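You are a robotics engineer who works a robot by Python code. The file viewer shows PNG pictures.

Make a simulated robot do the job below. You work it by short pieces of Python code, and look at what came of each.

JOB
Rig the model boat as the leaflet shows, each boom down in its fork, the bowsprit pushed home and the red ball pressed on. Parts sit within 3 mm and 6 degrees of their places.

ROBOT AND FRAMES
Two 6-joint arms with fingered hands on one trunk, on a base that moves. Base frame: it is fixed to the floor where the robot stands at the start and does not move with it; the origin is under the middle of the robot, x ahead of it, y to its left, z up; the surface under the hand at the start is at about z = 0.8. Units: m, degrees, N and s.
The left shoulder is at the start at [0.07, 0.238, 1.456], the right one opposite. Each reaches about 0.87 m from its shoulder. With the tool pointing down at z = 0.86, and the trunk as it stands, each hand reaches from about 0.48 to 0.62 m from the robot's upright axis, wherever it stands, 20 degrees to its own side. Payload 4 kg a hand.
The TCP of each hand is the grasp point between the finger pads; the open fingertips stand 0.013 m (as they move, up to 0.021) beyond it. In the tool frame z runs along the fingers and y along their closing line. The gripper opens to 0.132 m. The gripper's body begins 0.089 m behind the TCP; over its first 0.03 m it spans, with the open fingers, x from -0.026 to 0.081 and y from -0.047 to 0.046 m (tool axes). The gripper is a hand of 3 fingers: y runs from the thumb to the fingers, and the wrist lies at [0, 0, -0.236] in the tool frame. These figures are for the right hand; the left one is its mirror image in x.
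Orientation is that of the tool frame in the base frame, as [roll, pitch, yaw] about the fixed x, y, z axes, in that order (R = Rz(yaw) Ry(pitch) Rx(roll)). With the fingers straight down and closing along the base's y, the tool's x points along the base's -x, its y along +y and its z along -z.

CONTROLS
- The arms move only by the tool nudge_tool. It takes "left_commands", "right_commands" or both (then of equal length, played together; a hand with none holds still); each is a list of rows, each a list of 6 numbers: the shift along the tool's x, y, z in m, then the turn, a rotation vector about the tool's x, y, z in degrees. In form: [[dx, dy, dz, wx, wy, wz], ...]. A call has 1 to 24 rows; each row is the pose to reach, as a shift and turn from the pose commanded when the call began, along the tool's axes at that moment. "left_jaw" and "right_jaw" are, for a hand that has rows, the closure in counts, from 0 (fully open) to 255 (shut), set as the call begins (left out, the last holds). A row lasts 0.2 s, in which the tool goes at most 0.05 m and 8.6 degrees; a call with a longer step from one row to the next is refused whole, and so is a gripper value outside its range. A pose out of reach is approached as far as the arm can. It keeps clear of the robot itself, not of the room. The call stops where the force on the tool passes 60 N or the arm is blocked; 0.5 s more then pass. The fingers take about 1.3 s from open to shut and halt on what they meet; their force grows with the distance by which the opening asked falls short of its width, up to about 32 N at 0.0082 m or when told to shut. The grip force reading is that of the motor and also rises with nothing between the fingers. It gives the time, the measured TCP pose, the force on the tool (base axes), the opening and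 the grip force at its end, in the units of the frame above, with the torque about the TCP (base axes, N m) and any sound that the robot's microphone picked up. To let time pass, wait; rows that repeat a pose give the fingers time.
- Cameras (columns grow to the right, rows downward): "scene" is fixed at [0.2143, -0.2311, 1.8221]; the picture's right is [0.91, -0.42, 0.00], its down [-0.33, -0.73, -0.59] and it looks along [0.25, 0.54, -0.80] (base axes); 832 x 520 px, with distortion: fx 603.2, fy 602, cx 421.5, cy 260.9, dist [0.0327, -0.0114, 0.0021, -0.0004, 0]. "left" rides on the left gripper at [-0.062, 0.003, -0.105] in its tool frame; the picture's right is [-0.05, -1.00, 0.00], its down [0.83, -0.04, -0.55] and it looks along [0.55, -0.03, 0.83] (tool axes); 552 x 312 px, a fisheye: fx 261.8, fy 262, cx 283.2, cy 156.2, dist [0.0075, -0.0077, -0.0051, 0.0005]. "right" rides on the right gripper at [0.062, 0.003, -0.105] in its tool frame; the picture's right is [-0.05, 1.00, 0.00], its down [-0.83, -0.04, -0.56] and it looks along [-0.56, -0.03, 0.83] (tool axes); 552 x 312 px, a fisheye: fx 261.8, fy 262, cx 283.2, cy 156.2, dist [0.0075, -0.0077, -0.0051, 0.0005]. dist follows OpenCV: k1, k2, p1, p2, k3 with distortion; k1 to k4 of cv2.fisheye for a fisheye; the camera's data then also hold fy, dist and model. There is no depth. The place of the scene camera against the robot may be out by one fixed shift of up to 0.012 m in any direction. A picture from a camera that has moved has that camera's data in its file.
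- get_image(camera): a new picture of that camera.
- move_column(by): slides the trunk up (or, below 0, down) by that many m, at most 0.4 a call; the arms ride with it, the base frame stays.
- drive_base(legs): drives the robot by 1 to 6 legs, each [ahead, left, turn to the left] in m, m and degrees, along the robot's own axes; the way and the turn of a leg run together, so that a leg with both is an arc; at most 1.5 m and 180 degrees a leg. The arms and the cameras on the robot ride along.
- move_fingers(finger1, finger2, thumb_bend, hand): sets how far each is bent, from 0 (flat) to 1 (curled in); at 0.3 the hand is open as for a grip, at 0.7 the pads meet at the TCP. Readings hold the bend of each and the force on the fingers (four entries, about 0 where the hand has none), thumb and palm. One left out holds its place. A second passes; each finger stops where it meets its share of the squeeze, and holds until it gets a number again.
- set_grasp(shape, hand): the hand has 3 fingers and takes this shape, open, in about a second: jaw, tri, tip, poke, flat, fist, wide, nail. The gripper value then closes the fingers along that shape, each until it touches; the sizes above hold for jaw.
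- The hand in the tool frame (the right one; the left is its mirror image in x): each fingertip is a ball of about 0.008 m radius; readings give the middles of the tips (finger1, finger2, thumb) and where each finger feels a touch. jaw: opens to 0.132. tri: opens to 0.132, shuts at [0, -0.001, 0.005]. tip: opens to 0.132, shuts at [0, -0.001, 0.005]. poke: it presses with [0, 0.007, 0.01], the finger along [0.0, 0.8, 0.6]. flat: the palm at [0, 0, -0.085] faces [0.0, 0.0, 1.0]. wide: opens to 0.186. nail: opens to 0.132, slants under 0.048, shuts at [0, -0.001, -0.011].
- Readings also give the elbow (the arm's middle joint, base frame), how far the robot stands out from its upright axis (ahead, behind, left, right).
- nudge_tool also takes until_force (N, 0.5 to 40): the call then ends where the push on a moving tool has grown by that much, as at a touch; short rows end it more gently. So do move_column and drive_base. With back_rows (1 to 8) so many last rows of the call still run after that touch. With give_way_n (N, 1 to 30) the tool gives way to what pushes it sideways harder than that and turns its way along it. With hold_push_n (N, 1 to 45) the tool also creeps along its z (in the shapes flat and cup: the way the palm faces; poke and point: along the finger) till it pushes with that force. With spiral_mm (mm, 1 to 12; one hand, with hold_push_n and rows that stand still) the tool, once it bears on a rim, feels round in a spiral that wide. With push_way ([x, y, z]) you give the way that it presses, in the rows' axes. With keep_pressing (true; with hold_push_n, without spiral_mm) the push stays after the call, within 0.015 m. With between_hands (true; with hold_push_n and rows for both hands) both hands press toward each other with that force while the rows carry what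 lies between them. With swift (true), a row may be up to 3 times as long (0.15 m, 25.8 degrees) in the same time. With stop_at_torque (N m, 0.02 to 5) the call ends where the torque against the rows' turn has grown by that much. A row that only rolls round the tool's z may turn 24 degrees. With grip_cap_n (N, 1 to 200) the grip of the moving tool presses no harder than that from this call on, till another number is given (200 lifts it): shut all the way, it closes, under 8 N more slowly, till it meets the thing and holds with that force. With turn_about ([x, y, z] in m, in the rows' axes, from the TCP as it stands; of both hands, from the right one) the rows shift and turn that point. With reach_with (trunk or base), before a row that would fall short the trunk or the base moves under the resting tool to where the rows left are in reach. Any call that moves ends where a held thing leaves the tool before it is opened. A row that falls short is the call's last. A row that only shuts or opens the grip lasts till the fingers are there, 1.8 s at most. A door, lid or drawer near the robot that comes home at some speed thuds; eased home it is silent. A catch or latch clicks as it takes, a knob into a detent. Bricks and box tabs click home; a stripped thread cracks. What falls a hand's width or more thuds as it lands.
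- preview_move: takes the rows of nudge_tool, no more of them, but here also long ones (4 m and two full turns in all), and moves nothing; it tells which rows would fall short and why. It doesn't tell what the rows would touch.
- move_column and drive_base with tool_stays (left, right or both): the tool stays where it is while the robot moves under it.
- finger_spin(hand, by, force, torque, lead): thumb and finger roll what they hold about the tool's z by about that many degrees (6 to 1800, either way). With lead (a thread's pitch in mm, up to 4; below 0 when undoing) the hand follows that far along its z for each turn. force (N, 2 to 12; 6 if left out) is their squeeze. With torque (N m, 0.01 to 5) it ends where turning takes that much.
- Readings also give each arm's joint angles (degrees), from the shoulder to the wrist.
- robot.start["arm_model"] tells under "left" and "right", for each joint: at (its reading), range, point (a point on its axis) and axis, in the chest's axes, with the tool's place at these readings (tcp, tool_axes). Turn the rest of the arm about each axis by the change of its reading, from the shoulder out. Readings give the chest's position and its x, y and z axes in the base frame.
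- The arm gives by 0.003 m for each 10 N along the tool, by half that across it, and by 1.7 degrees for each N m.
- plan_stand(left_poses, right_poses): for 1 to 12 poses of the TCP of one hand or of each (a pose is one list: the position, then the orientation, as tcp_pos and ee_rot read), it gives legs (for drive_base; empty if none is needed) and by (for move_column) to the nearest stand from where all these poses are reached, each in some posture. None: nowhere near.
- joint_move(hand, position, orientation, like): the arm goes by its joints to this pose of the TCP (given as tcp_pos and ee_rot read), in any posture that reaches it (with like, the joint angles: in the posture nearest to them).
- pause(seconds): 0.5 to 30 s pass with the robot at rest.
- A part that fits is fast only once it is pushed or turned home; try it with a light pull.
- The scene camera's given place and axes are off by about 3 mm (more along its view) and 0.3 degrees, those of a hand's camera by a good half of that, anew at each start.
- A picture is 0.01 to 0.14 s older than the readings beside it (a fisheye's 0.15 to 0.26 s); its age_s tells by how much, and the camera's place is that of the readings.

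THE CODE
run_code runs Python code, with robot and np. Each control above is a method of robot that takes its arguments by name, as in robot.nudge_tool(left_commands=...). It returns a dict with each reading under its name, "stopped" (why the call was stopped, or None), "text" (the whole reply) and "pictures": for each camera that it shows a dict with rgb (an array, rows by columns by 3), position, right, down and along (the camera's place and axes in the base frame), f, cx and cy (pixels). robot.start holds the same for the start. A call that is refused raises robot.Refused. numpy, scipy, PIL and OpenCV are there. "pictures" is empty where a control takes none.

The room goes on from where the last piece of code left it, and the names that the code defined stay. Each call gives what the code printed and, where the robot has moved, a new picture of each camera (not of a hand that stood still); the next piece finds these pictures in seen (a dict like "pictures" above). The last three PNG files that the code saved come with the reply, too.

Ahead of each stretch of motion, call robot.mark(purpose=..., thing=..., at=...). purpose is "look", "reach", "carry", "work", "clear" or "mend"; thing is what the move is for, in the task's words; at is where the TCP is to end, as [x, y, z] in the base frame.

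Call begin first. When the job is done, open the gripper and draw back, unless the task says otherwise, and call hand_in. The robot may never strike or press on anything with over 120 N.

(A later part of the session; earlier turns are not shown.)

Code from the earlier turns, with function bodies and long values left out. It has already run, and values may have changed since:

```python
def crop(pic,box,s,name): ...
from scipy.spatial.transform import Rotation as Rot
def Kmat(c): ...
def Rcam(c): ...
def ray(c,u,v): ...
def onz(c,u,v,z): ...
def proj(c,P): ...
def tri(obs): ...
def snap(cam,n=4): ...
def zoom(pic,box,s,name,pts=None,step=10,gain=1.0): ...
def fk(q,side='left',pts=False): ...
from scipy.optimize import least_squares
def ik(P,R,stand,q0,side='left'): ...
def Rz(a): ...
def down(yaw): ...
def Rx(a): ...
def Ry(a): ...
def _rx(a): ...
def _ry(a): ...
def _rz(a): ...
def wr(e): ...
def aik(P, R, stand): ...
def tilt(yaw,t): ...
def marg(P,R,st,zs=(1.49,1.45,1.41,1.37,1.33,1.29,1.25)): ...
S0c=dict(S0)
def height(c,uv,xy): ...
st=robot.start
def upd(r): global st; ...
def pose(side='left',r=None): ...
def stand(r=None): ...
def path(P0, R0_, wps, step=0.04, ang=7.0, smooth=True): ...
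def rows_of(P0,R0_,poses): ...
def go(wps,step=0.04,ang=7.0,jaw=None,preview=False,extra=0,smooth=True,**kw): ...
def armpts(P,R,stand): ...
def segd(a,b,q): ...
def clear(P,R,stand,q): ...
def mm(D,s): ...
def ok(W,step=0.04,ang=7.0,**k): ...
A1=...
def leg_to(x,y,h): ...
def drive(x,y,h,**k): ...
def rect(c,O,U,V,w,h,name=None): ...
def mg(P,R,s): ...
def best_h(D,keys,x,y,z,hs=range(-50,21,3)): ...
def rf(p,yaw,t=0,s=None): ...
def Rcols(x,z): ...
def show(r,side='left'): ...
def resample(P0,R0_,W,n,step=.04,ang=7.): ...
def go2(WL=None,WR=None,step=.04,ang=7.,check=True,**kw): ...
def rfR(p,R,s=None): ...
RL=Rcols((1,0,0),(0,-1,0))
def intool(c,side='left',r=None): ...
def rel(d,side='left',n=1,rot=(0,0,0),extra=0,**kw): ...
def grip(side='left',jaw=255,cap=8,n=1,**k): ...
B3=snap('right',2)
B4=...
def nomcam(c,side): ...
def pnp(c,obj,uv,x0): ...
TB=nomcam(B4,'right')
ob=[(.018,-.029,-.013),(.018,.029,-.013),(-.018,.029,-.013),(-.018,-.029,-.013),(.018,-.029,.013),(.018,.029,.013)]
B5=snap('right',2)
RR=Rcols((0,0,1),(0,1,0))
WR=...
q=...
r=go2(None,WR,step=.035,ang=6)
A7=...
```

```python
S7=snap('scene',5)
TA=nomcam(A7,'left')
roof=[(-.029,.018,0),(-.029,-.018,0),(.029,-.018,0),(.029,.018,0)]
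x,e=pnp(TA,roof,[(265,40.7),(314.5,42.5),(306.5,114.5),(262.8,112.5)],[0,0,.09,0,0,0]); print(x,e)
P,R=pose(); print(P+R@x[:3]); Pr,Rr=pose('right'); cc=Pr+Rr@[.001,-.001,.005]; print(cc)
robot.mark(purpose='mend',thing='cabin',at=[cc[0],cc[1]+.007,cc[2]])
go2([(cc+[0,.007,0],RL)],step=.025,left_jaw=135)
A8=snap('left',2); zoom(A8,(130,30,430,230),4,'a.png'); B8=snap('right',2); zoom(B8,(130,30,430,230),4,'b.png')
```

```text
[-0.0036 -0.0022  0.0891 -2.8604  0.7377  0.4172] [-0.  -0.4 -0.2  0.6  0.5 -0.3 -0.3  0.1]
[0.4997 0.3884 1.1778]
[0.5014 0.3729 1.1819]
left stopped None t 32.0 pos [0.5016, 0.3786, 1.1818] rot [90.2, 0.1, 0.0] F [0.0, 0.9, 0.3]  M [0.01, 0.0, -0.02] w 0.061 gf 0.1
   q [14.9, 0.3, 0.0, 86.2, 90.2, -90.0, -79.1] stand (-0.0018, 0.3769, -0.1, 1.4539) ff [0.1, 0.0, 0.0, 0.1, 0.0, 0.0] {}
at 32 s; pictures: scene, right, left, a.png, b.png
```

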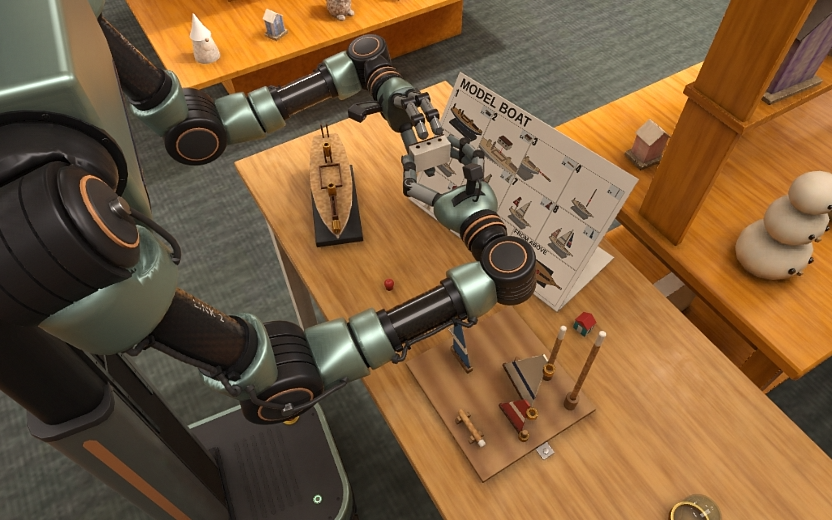

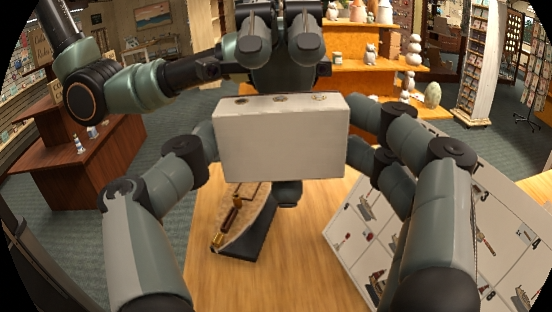

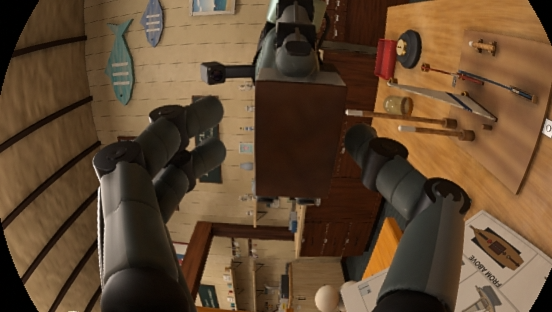

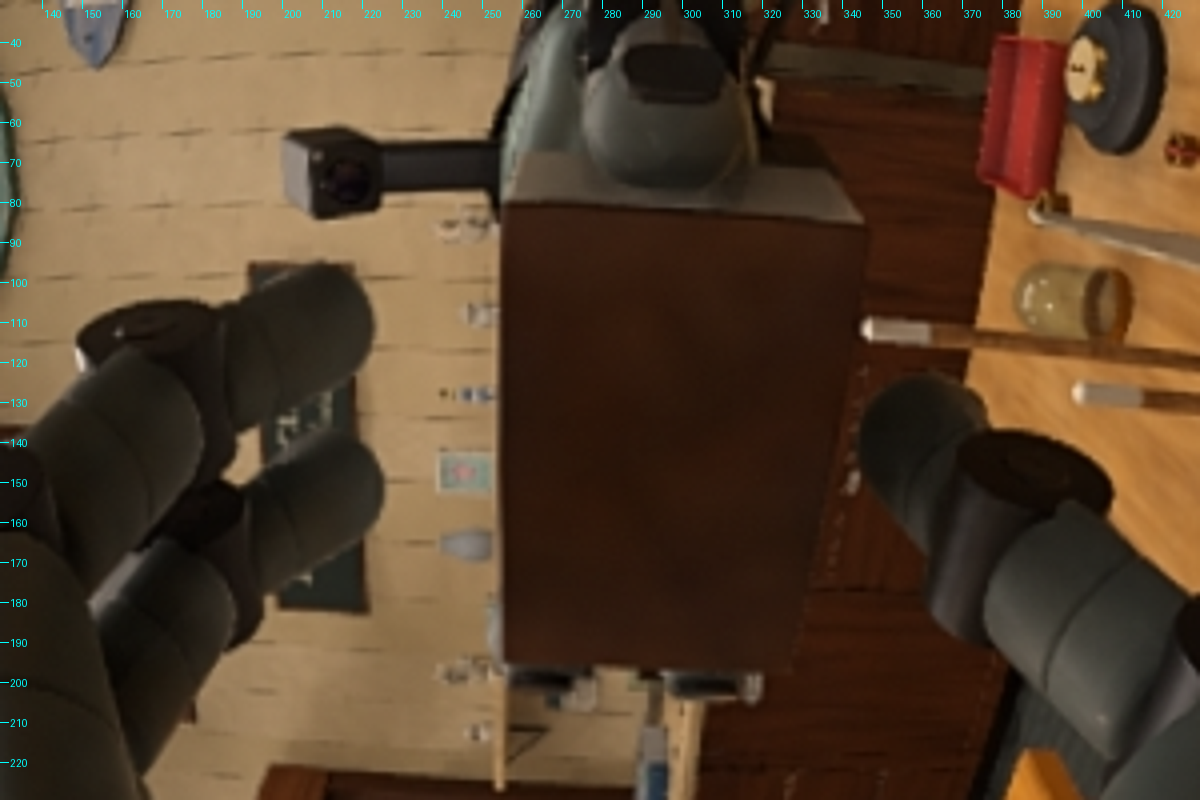

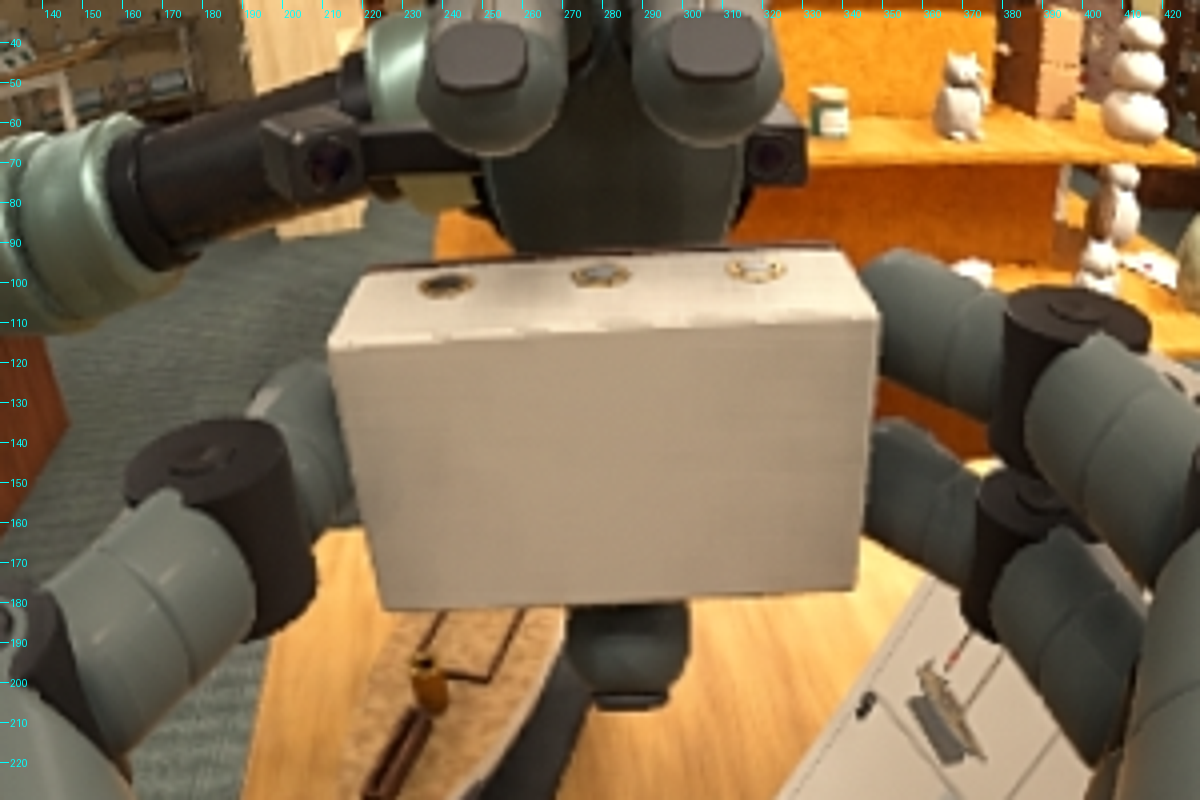

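```python
TA=nomcam(A8,'left')
ob=roof+[(-.029,.018,.026),(-.029,-.018,.026)]
x,e=pnp(TA,ob,[(254.7,79.5),(346.5,85.7),(327.5,197),(255.5,195.5),(261,67.5),(335,72)],[0,0,0,0,0,0]); print(x,e)
print(st['left_fingertips'])
d=[x[0]+.001,x[1]+0.0005,x[2]+0.0065]; print(d)
if np.linalg.norm(d)<.01:
    rel(d,'left',1)
    grip('left',cap=8); show(st,'right')
    A9=snap('left',2); zoom(A9,(130,30,430,230),4,'a.png'); B9=snap('right',2); zoom(B9,(130,30,430,230),4,'b.png')
```

```text
[-0.002  -0.005  -0.0059  0.5734  2.4317 -0.1791] [ 0.9  0.5 -0.7 -0.2 -0.4  1.2  0.4 -0.1  0.2 -0.7 -0.4 -0.7]
[[-0.0112, 0.038, 0.005], [0.0119, 0.0378, 0.0048], [-0.0004, -0.04, 0.0035]]
[np.float64(-0.0010334776013517831), np.float64(-0.004491098056710571), np.float64(0.0005728026774674379)]
left stopped None t 32.4 pos [0.5005, 0.3788, 1.1777] rot [90.2, 0.1, 0.0] F [-0.2, -0.2, 0.2]  M [-0.01, 0.01, 0.04] w 0.0613 gf 0.2
   q [14.6, 0.4, 0.0, 85.6, 90.2, -90.0, -79.9] stand (-0.0018, 0.3769, -0.1, 1.4539) ff [0.1, 0.0, 0.0, 0.1, 0.0, 0.0] {}
left stopped None t 34.3 pos [0.5005, 0.3785, 1.1776] rot [90.2, 0.1, 0.0] F [-0.1, -0.7, 0.4] [0.08, -0.18, 0.08] M [0.0, 0.0, 0.02] w 0.0353 gf 7.8
   q [14.6, 0.3, 0.0, 85.6, 90.1, -90.0, -79.9] stand (-0.0018, 0.3769, -0.1, 1.4539) ff [3.5, 3.5, 0.0, 0.0, 6.8, 0.0] {'left_touch': [[-0.0123, 0.019, 0.005], [0.0115, 0.0191, 0.0051], [0.0002, -0.0179, 0.0035]]}
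   tips [[-0.0121, 0.0251, 0.0048], [0.012, 0.025, 0.0046], [-0.0005, -0.025, 0.0036]]
right stopped None t 34.3 pos [0.5017, 0.3669, 1.1793] rot [84.2, -90.0, -174.2] F [0.1, 0.6, -0.9] [0.0, 0.12, -0.27] M [0.0, 0.01, -0.03] w 0.0552 gf 7.9
   q [15.0, 0.9, 0.0, 85.4, 90.9, -90.3, 10.3] stand (-0.0018, 0.3769, -0.1, 1.4539) ff [3.7, 3.7, 0.0, 0.0, 7.6, 0.0] {'right_touch': [[0.0122, 0.0294, 0.005], [-0.0119, 0.0289, 0.0049], [-0.0002, -0.0313, 0.0044]]}
at 34 s; pictures: scene, right, left, a.png, b.png
```

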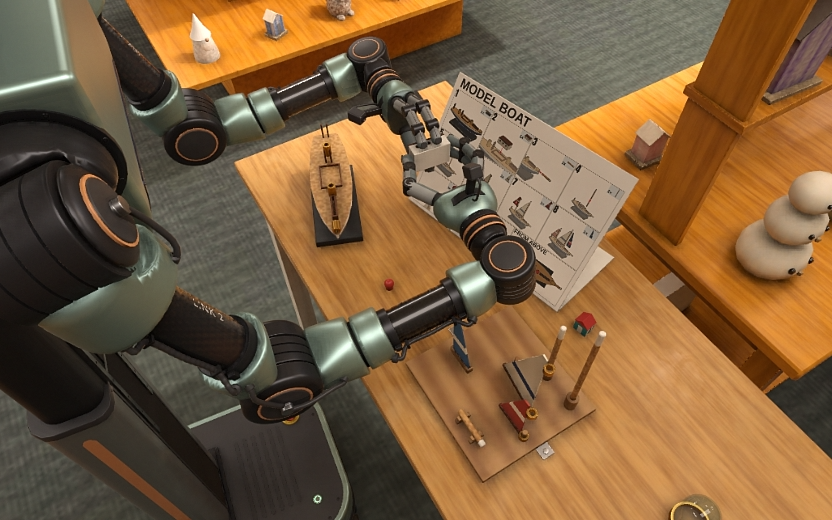

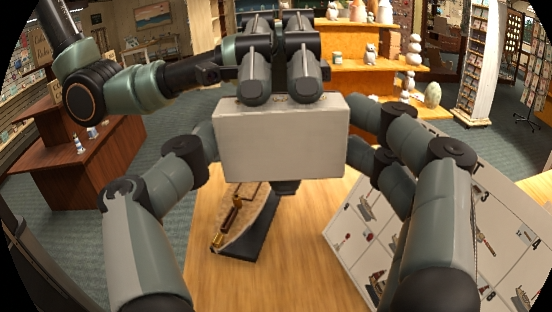

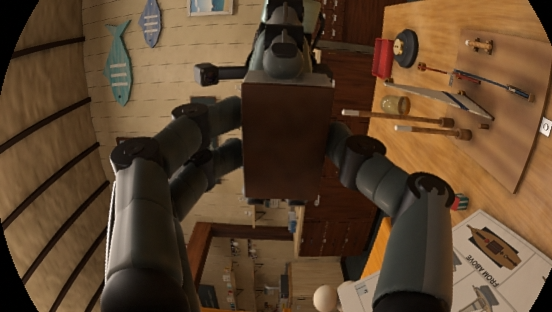

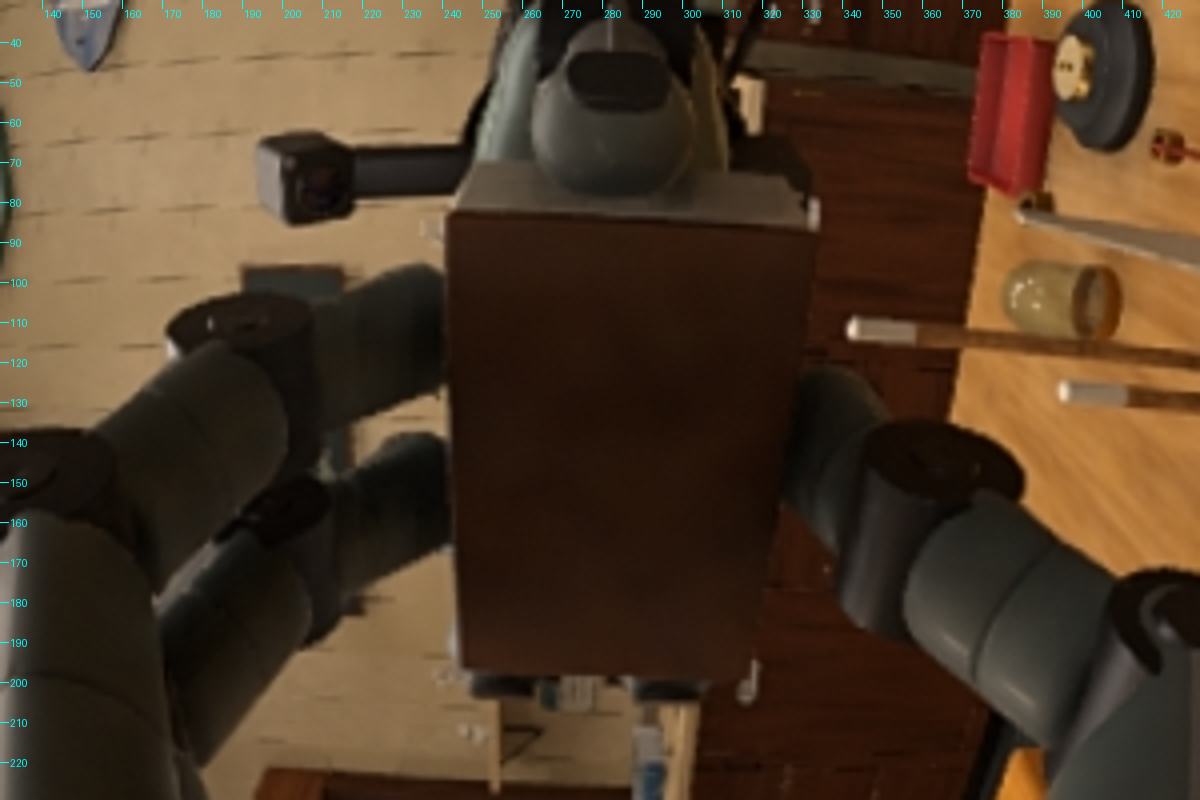

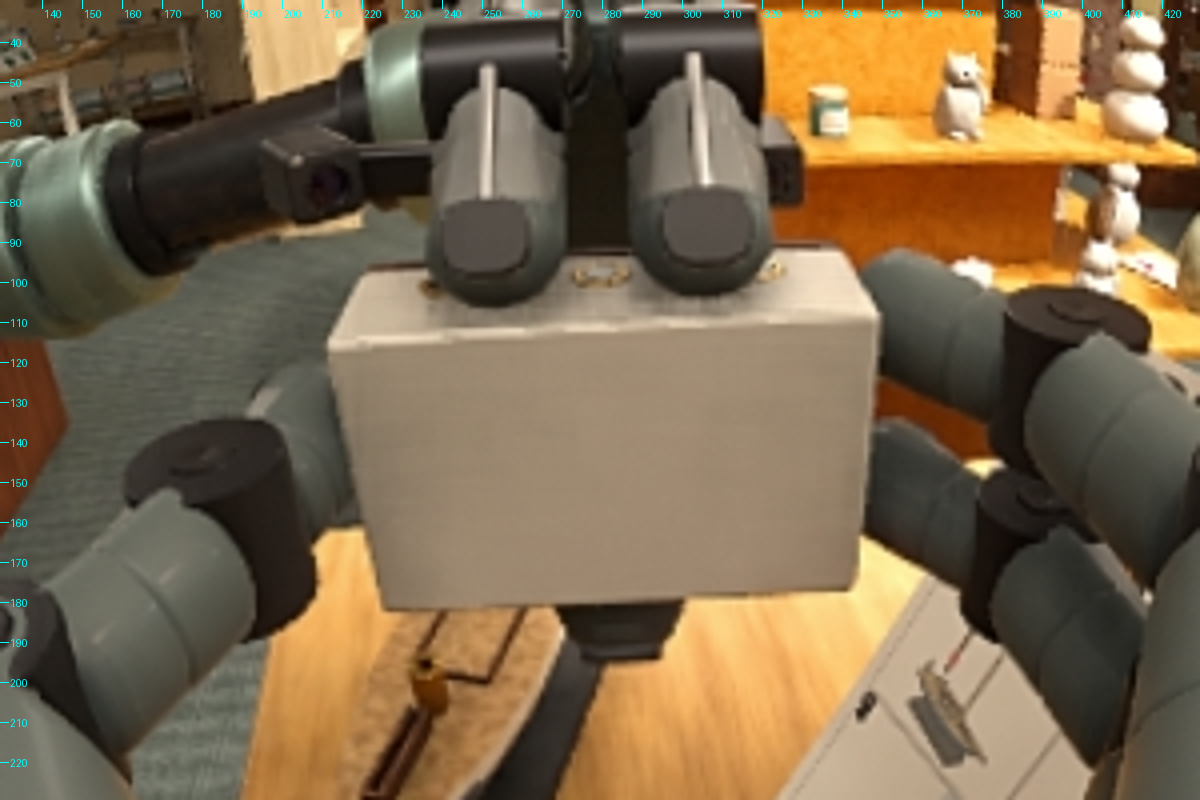

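```python
robot.mark(purpose='clear',thing='cabin',at=[0.47,0.27,1.18])
rows=[[0,0,0,0,0,0],[0,0,-.003,0,0,0],[0,0,-.02,0,0,0],[0,-.005,-.05,0,0,0],[0,-.02,-.08,0,0,0],[0,-.04,-.11,0,0,0]]
r=upd(robot.nudge_tool(right_commands=rows,right_jaw=100)); show(r,'right'); show(r,'left')
A10=snap('left',2); zoom(A10,(130,30,430,230),4,'a.png'); B10=snap('right',4); zoom(B10,(180,120,330,270),8,'b.png')
```

```text
right stopped None t 37.6 pos [0.4603, 0.2552, 1.1796] rot [59.6, -89.9, -149.6] F [0.1, 0.1, 0.9]  M [0.0, -0.02, 0.0] w 0.0801 gf 0.0
   q [8.0, 20.0, 0.0, 91.0, 110.0, -89.9, 8.8] stand (-0.0018, 0.3769, -0.1, 1.4539) ff [0.0, 0.1, 0.0, 0.0, 0.1, 0.0] {}
left stopped None t 37.6 pos [0.4996, 0.3777, 1.1769] rot [90.2, 0.0, -0.1] F [0.5, 0.2, 0.4]  M [-0.02, 0.0, -0.01] w 0.0352 gf 8.1
   q [14.6, 0.3, 0.0, 85.5, 90.2, -90.0, -80.0] stand (-0.0018, 0.3769, -0.1, 1.4539) ff [3.3, 3.3, 0.0, 0.1, 7.0, 0.1] {'left_touch': [[-0.0109, 0.0189, 0.005], [0.0121, 0.019, 0.0051], [0.0006, -0.0191, 0.0038]]}
at 38 s; pictures: scene, right, a.png, b.png
```

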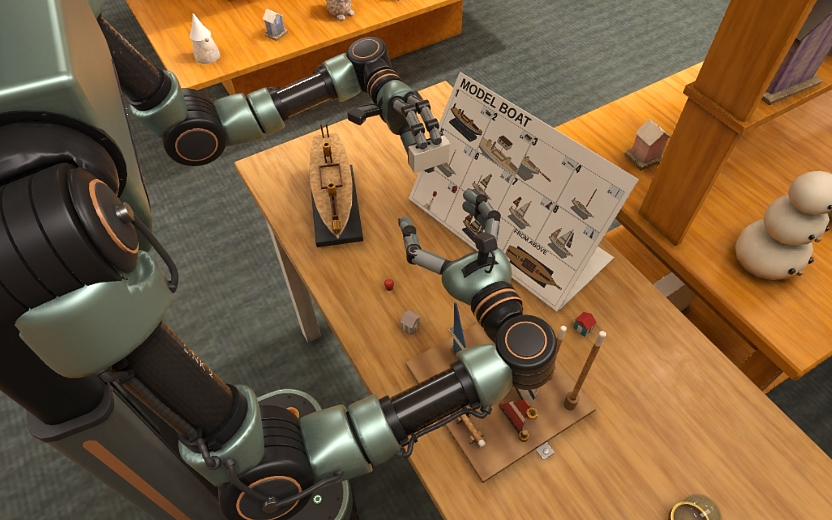

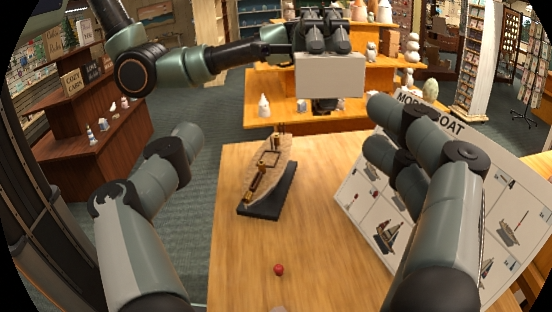

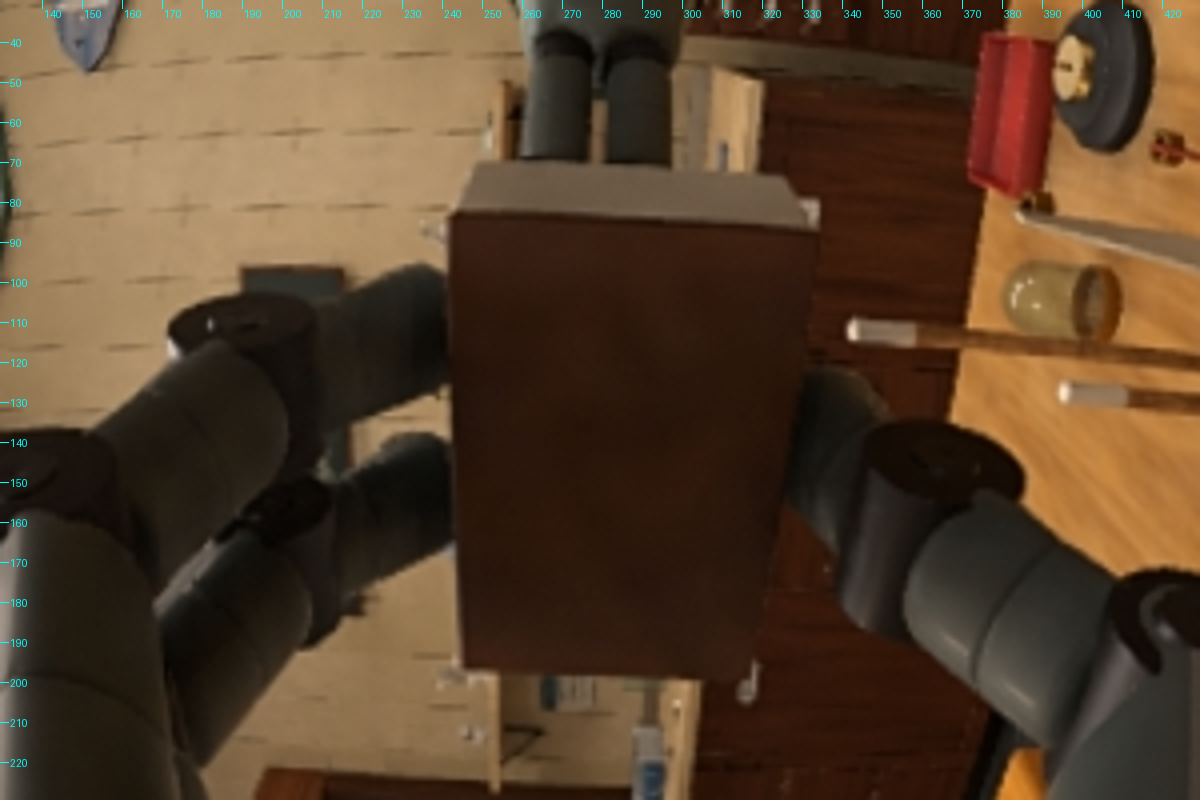

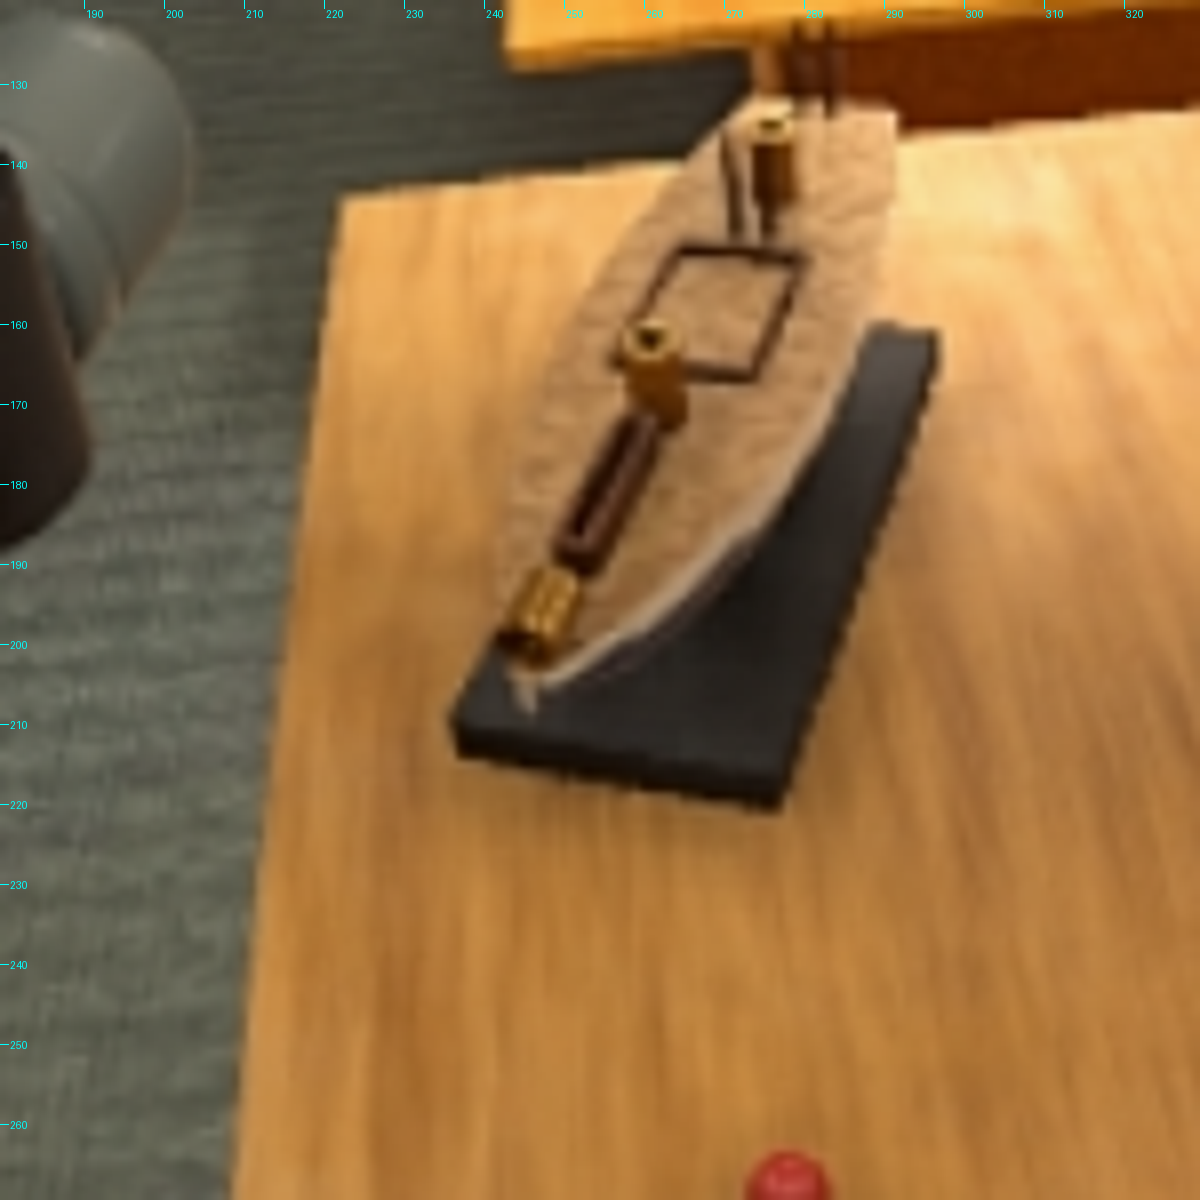

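```python
for n,o in dict(main=[(S0c,330.5,184.7),(B10,260.7,162),(A1,332.8,296.3)],miz=[(S0c,326,143.8),(B10,275.7,135)],fr=[(S0c,341.7,185),(B10,274.3,166.7),(A1,320,284)],stc=[(S0c,362.3,240.3),(B10,277,221),(A1,343.5,229.5)],bow=[(S0c,337.5,238),(B10,244,204),(A1,371.5,258)]).items(): print(n,*tri(o))
fc=np.mean([onz(S0c,*uv,.874) for uv in((318.7,165.7),(339.2,163.2),(341.7,185),(320.7,187.7))],0); print(fc)
WL=[((.48,.50,1.13),Rx(-55)@down(22)),((.44,.64,1.03),Rx(-15)@down(60)),((fc[0],fc[1]-.005,.965),down(75))]
q=np.array(st['left_joint angles'])
for P_,R_ in path(*pose(),WL,.035,6.5)[1::2]:
    q,e=ik(P_,R_,stand(),q); print(np.round(q),round(e,3),P_)
robot.mark(purpose='carry',thing='cabin',at=[fc[0],fc[1],.89])
r=go2(WL,step=.035,ang=6.5)
A11=snap('left',4); zoom(A11,(150,0,430,230),5,'a.png')
```

```text
main [0.3955 0.6458 0.8997] [array([-1. ,  2.5]), array([ 1. , -0.6]), array([-1.1,  1.1])]
miz [0.428  0.7651 0.9042] [array([-0.9,  1.5]), array([ 1., -1.])]
fr [0.4247 0.6666 0.8686] [array([-0.8,  1.6]), array([ 1.1, -0.3]), array([-0.4,  1. ])]
stc [0.4277 0.5654 0.7882] [array([-0.1,  2.2]), array([ 1.1, -1.3]), array([0. , 0.8])]
bow [0.3675 0.5316 0.8704] [array([-0.4,  1.1]), array([1.9, 1.5]), array([0.1, 3. ])]
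[0.4137 0.7034 0.874 ]
[ 15.   6.   0.  91.  85. -91. -68.] 0.0 [0.4943 0.4181 1.1645]
[ 15.  11.   0.  95.  80. -95. -57.] 0.0 [0.4881 0.4571 1.1497]
[  16.   15.    0.   98.   74. -100.  -48.] 0.0 [0.4812 0.4943 1.1329]
[  14.   18.    0.  102.   68. -102.  -39.] 0.0 [0.4735 0.5292 1.114 ]
[  12.   21.    0.  105.   61. -104.  -31.] 0.0 [0.465  0.5621 1.0928]
[  10.   21.    0.  107.   52. -107.  -24.] 0.0 [0.4554 0.5944 1.0687]
[   9.   20.    0.  106.   41. -110.  -20.] 0.0 [0.4445 0.6274 1.0411]
[   5.   19.    0.  106.   30. -109.  -15.] 0.0 [0.431  0.6622 1.0076]
[   1.   18.    0.  104.   19. -104.  -10.] 0.0 [0.4137 0.6984 0.965 ]
left stopped None t 42.2 pos [0.4115, 0.6953, 0.9638] rot [179.8, 0.2, 74.8] F [0.0, 1.1, 0.4]  M [0.01, 0.03, -0.03] w 0.0352 gf 7.9
   q [-0.9, 18.8, 0.0, 106.0, 19.7, -104.0, -9.7] stand (-0.0018, 0.3769, -0.1, 1.455) ff [3.2, 3.4, 0.1, 0.0, 6.6, 0.1] {'left_touch': [[-0.0115, 0.0186, 0.0047], [0.0121, 0.0196, 0.0051], [-0.0001, -0.0189, 0.0038]]}
at 42 s; pictures: scene, right, left, a.png
```

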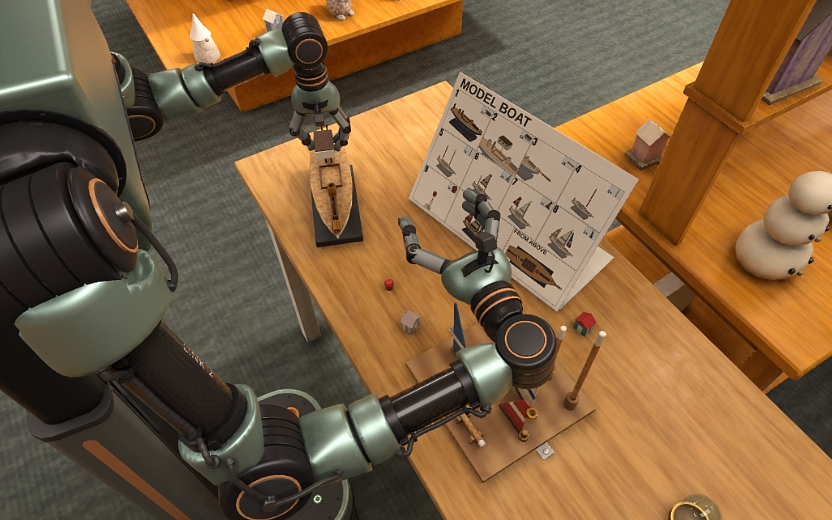

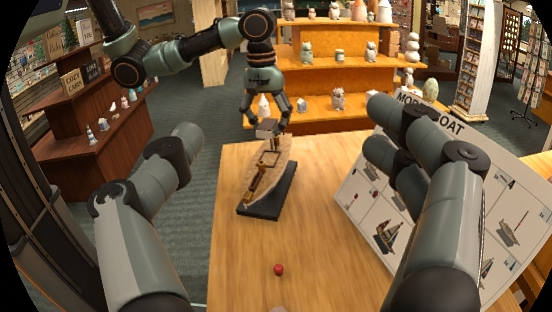

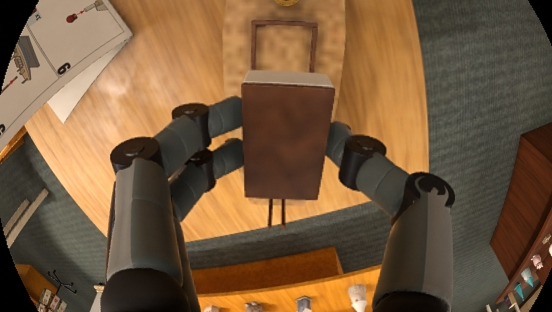

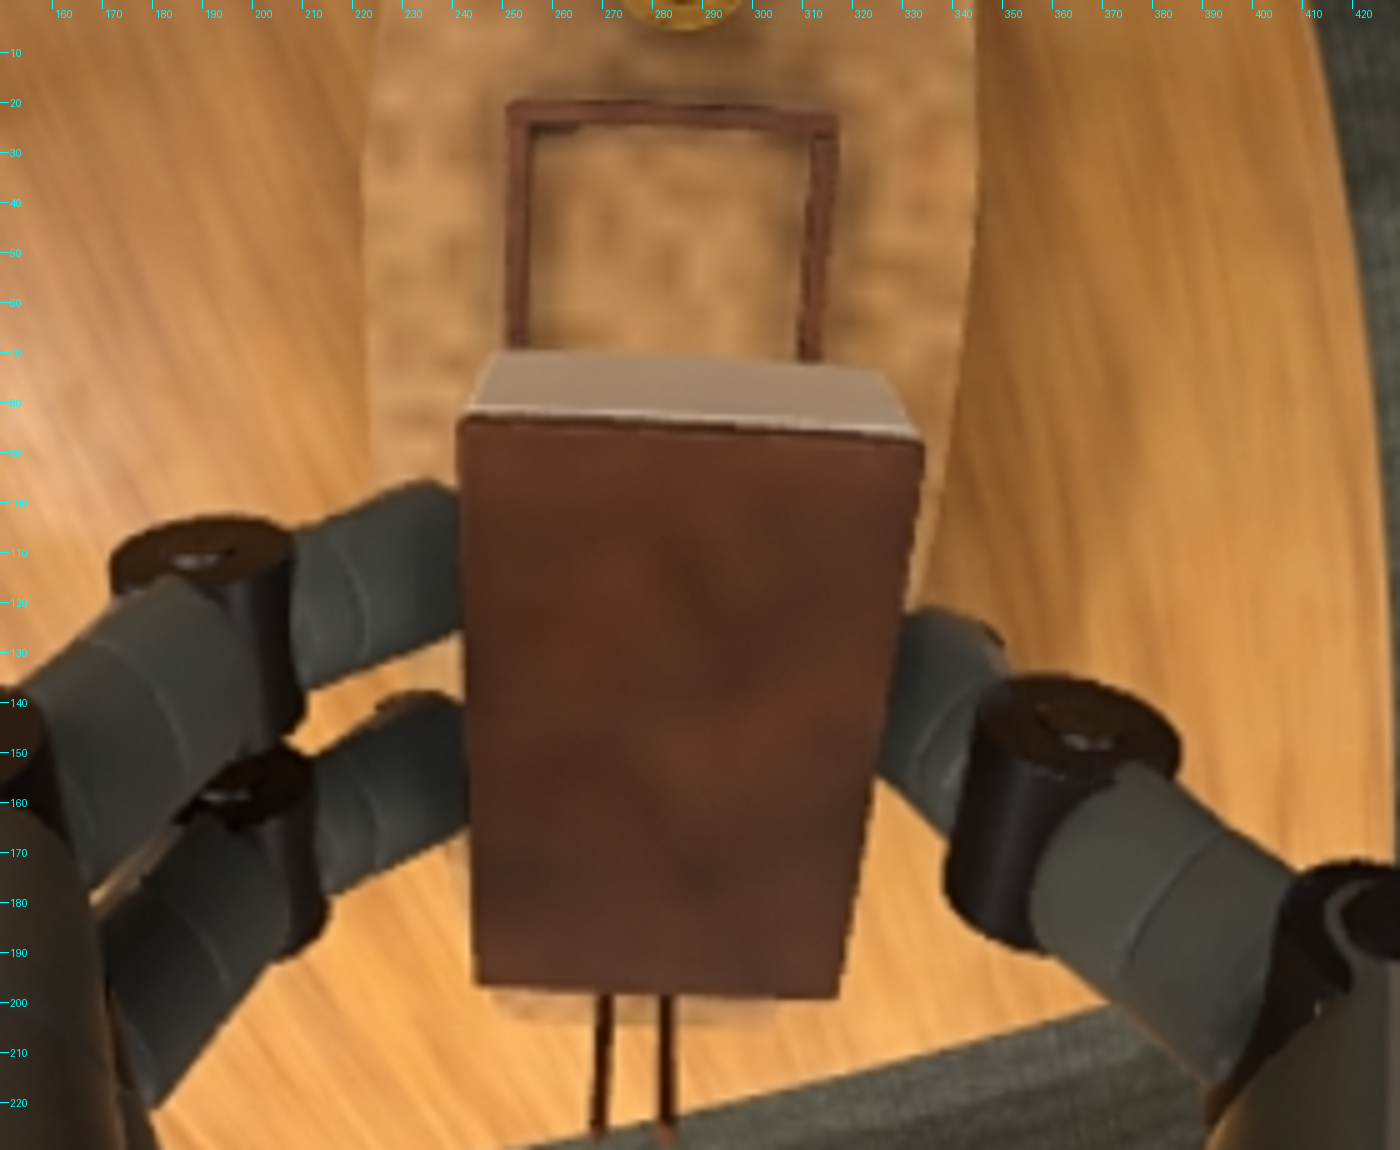

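```python
CL=nomcam(A11,'left')
Tk=lambda c:dict(CL,rgb=c['rgb'])
def wcam(c,r=None):
    P,R=pose('left',r); d=dict(CL,rgb=c['rgb']); d['position']=P+R@CL['position']
    for k in('right','down','along'): d[k]=R@CL[k]
    return d
x,e=pnp(CL,ob,[(241,82.5),(334.5,87.5),(317,199.3),(244.5,196.5),(248.5,69.5),(326,73.8)],[0,0,0,0,0,0]); print(x,e)
cabT=x
for z in(.018,.02,.022): print(z,onz(CL,248.5,69.5,z),onz(CL,326,73.8,z))
for z in(.085,.09,.095): print(z,[onz(CL,*uv,z) for uv in((255.5,24),(312,26.5),(254.5,69),(309,71))])
print('fork',[onz(CL,*uv,.095) for uv in((271,196),(282.5,196))],onz(CL,286,-4,.065))
W11=wcam(A11)
print(tri([(W11,251,20),(S0c,341.7,185),(B10,274.3,166.7)]),tri([(W11,317,22.5),(S0c,320.7,187.7),(B10,255.8,165)]))
```

```text
[-0.001   0.0003 -0.0073  0.4249  1.7433 -0.1166] [ 0.8  0.4 -0.9  0.4 -0.5  1.1  0.5  0.8  1.6 -1.3 -1.5 -1.5]
0.018 [-0.029   0.0187  0.018 ] [-0.0289 -0.0184  0.018 ]
0.02 [-0.0284  0.0189  0.02  ] [-0.0284 -0.0188  0.02  ]
0.022 [-0.0279  0.0192  0.022 ] [-0.0279 -0.0192  0.022 ]
0.085 [array([-0.0451,  0.0224,  0.085 ]), array([-0.0454, -0.017 ,  0.085 ]), array([-0.0115,  0.0224,  0.085 ]), array([-0.0121, -0.0177,  0.085 ])]
0.09 [array([-0.0447,  0.0229,  0.09  ]), array([-0.045 , -0.0176,  0.09  ]), array([-0.0102,  0.0229,  0.09  ]), array([-0.0108, -0.0183,  0.09  ])]
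0.095 [array([-0.0442,  0.0234,  0.095 ]), array([-0.0446, -0.0181,  0.095 ]), array([-0.0089,  0.0234,  0.095 ]), array([-0.0095, -0.0189,  0.095 ])]
fork [array([0.1206, 0.0067, 0.095 ]), array([ 0.1199, -0.0051,  0.095 ])] [-0.0656  0.0025  0.065 ]
(array([0.4228, 0.6431, 0.89  ]), [array([-0.1,  2.3]), array([1.1, 2.3]), array([-0.6, -1.7])]) (array([0.3799, 0.6538, 0.8897]), [array([1.3, 2. ]), array([1.1, 2.5]), array([-0. , -1.9])])
at 42 s; pictures: none, as the robot has not moved
```

```python
robot.mark(purpose='carry',thing='cabin',at=[.410,.683,.89])
rows=[[-.009,.0017,.018,0,0,-.3],[-.014,.0025,.038,0,0,-.5],[-.014,.0025,.055,0,0,-.5]]
r=upd(robot.nudge_tool(left_commands=rows)); show(r)
A12=snap('left',4); W12=wcam(A12); zoom(A12,(190,0,390,130),7,'a.png')
```

```text
left stopped None t 43.2 pos [0.413, 0.6817, 0.9086] rot [179.9, 0.3, 75.2] F [-0.4, 0.2, -0.7]  M [0.01, 0.03, -0.01] w 0.0352 gf 7.8
   q [-1.7, 13.3, 0.0, 97.9, 13.7, -95.9, -12.7] stand (-0.0018, 0.3769, -0.1, 1.455) ff [3.4, 3.4, 0.0, 0.0, 6.6, 0.0] {'left_touch': [[-0.012, 0.0194, 0.005], [0.0126, 0.0188, 0.0052], [-0.0002, -0.0179, 0.0038]]}
at 43 s; pictures: scene, right, left, a.png
```

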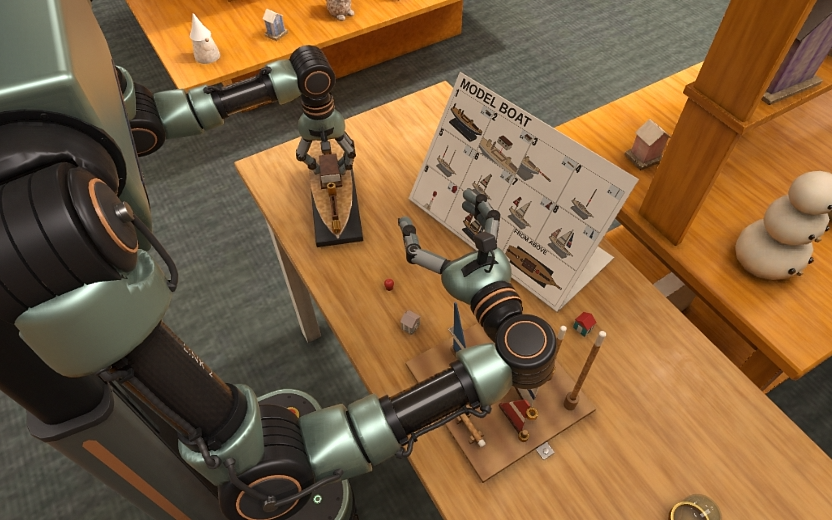

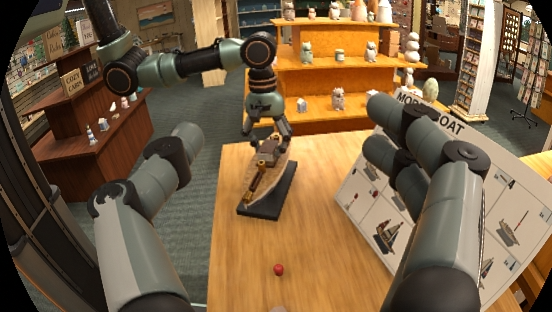

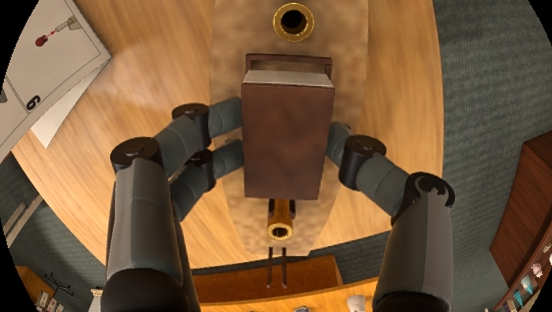

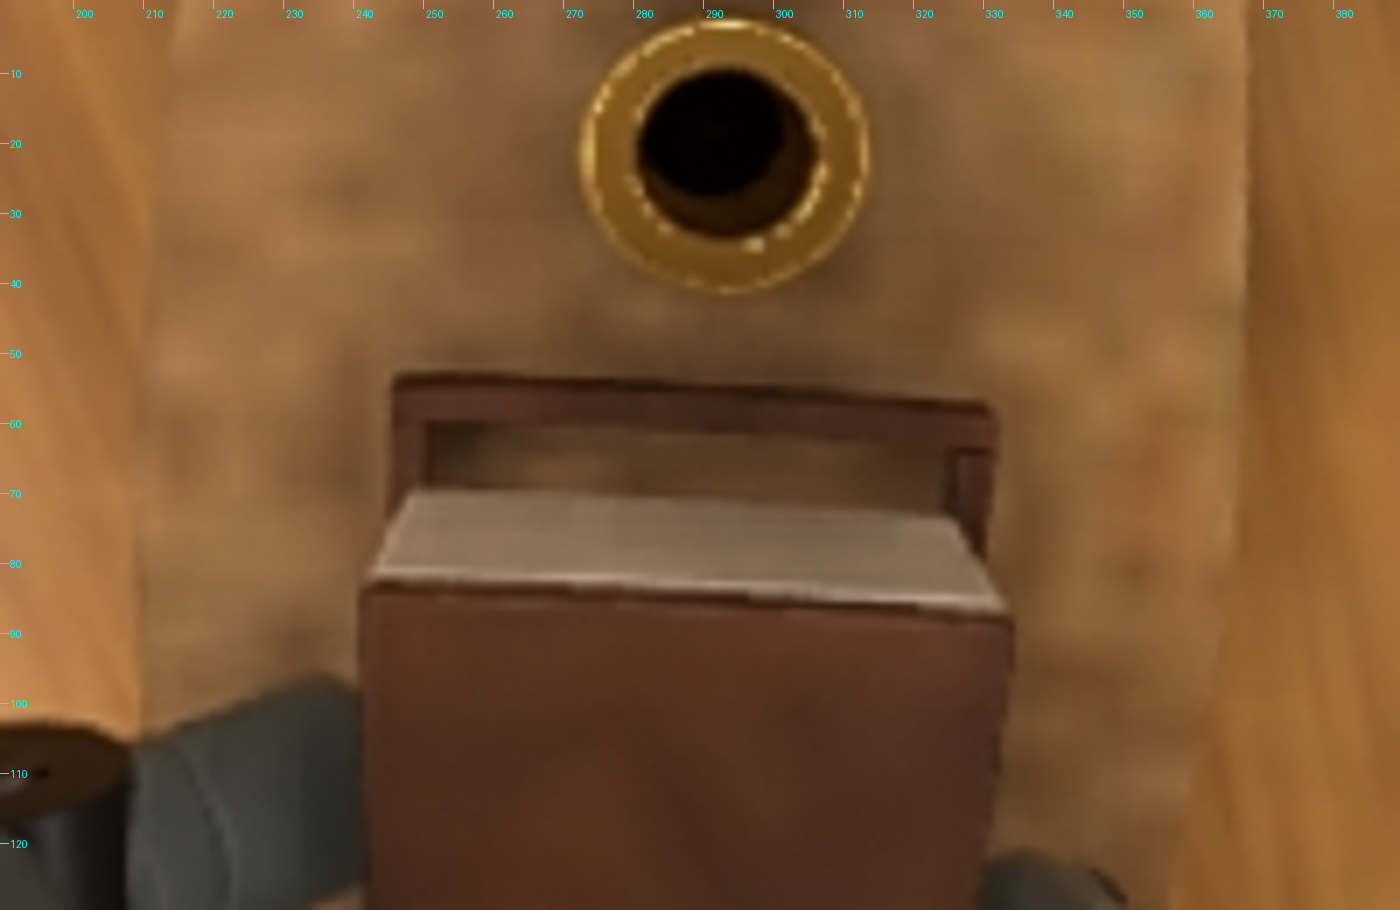

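```python
zoom(A12,(230,180,330,300),8,'a.png',step=5)
def width_at(c,a,b,z): return np.linalg.norm(onz(c,*a,z)-onz(c,*b,z))
for z in(.86,.865,.87,.875,.88):
    print(z,width_at(W11,(250.8,22),(317,24.5),z),width_at(W12,(245.4,57),(332.2,61),z),onz(W11,284,25,z),onz(W12,288,61.3,z))
for z in(.03,.035,.04,.045): print(z,[onz(CL,*uv,z) for uv in((250.3,59.7),(326.3,63.8))],onz(CL,293,21.7,z-.026))
```

```text
0.86 0.05077372062655114 0.051177287748990205 [0.4027 0.6523 0.86  ] [0.4054 0.6558 0.86  ]
0.865 0.04955453121049988 0.049506226513743035 [0.4026 0.6519 0.865 ] [0.4053 0.6547 0.865 ]
0.87 0.04833534179444856 0.047835165278495816 [0.4025 0.6515 0.87  ] [0.4051 0.6535 0.87  ]
0.875 0.04711615237839733 0.046164104043248645 [0.4024 0.6511 0.875 ] [0.405  0.6524 0.875 ]
0.88 0.04589696296234598 0.0444930428080015 [0.4023 0.6507 0.88  ] [0.4048 0.6513 0.88  ]
0.03 [array([-0.0311,  0.0192,  0.03  ]), array([-0.0312, -0.0202,  0.03  ])] [-0.0538 -0.0004  0.004 ]
0.035 [array([-0.03  ,  0.0198,  0.035 ]), array([-0.0301, -0.0211,  0.035 ])] [-0.0534 -0.0006  0.009 ]
0.04 [array([-0.0288,  0.0204,  0.04  ]), array([-0.0289, -0.0219,  0.04  ])] [-0.0531 -0.0008  0.014 ]
0.045 [array([-0.0277,  0.021 ,  0.045 ]), array([-0.0278, -0.0228,  0.045 ])] [-0.0527 -0.001   0.019 ]
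at 43 s; pictures: a.png
```

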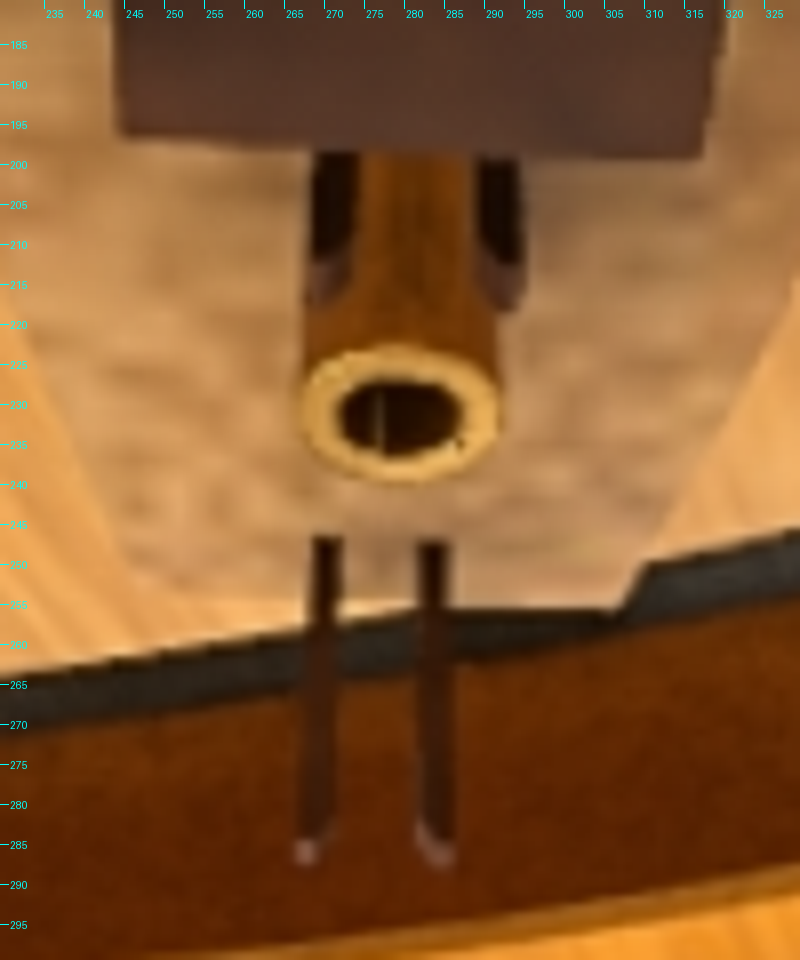

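```python
robot.mark(purpose='carry',thing='cabin',at=[.413,.684,.885])
rows=[[.002,-.0007,.005,0,0,0]]+[[.002,-.0007,.005+.004*i,0,0,0] for i in range(1,9)]
r=upd(robot.nudge_tool(left_commands=rows,until_force=2.5)); show(r)
A13=snap('left',4); W13=wcam(A13); zoom(A13,(190,20,390,150),7,'a.png')
```

```text
left stopped stopped in row 4 (left hand): the force on the tool changed by as much as was asked; the commanded pose now lies on the row's line, as far along as the tool got t 44.6 pos [0.4121, 0.685, 0.8974] rot [179.8, 0.3, 75.2] F [-0.6, 0.3, 1.0]  M [0.02, -0.02, 0.01] w 0.0352 gf 7.9
   q [-1.9, 13.4, 0.0, 96.4, 13.7, -94.1, -13.0] stand (-0.0018, 0.3769, -0.1, 1.4549) ff [3.5, 3.8, 0.0, 0.0, 7.1, 0.0] {'left_touch': [[-0.0123, 0.0183, 0.0044], [0.0109, 0.019, 0.0043], [-0.0002, -0.0196, 0.0033]]}
at 45 s; pictures: scene, right, left, a.png
```

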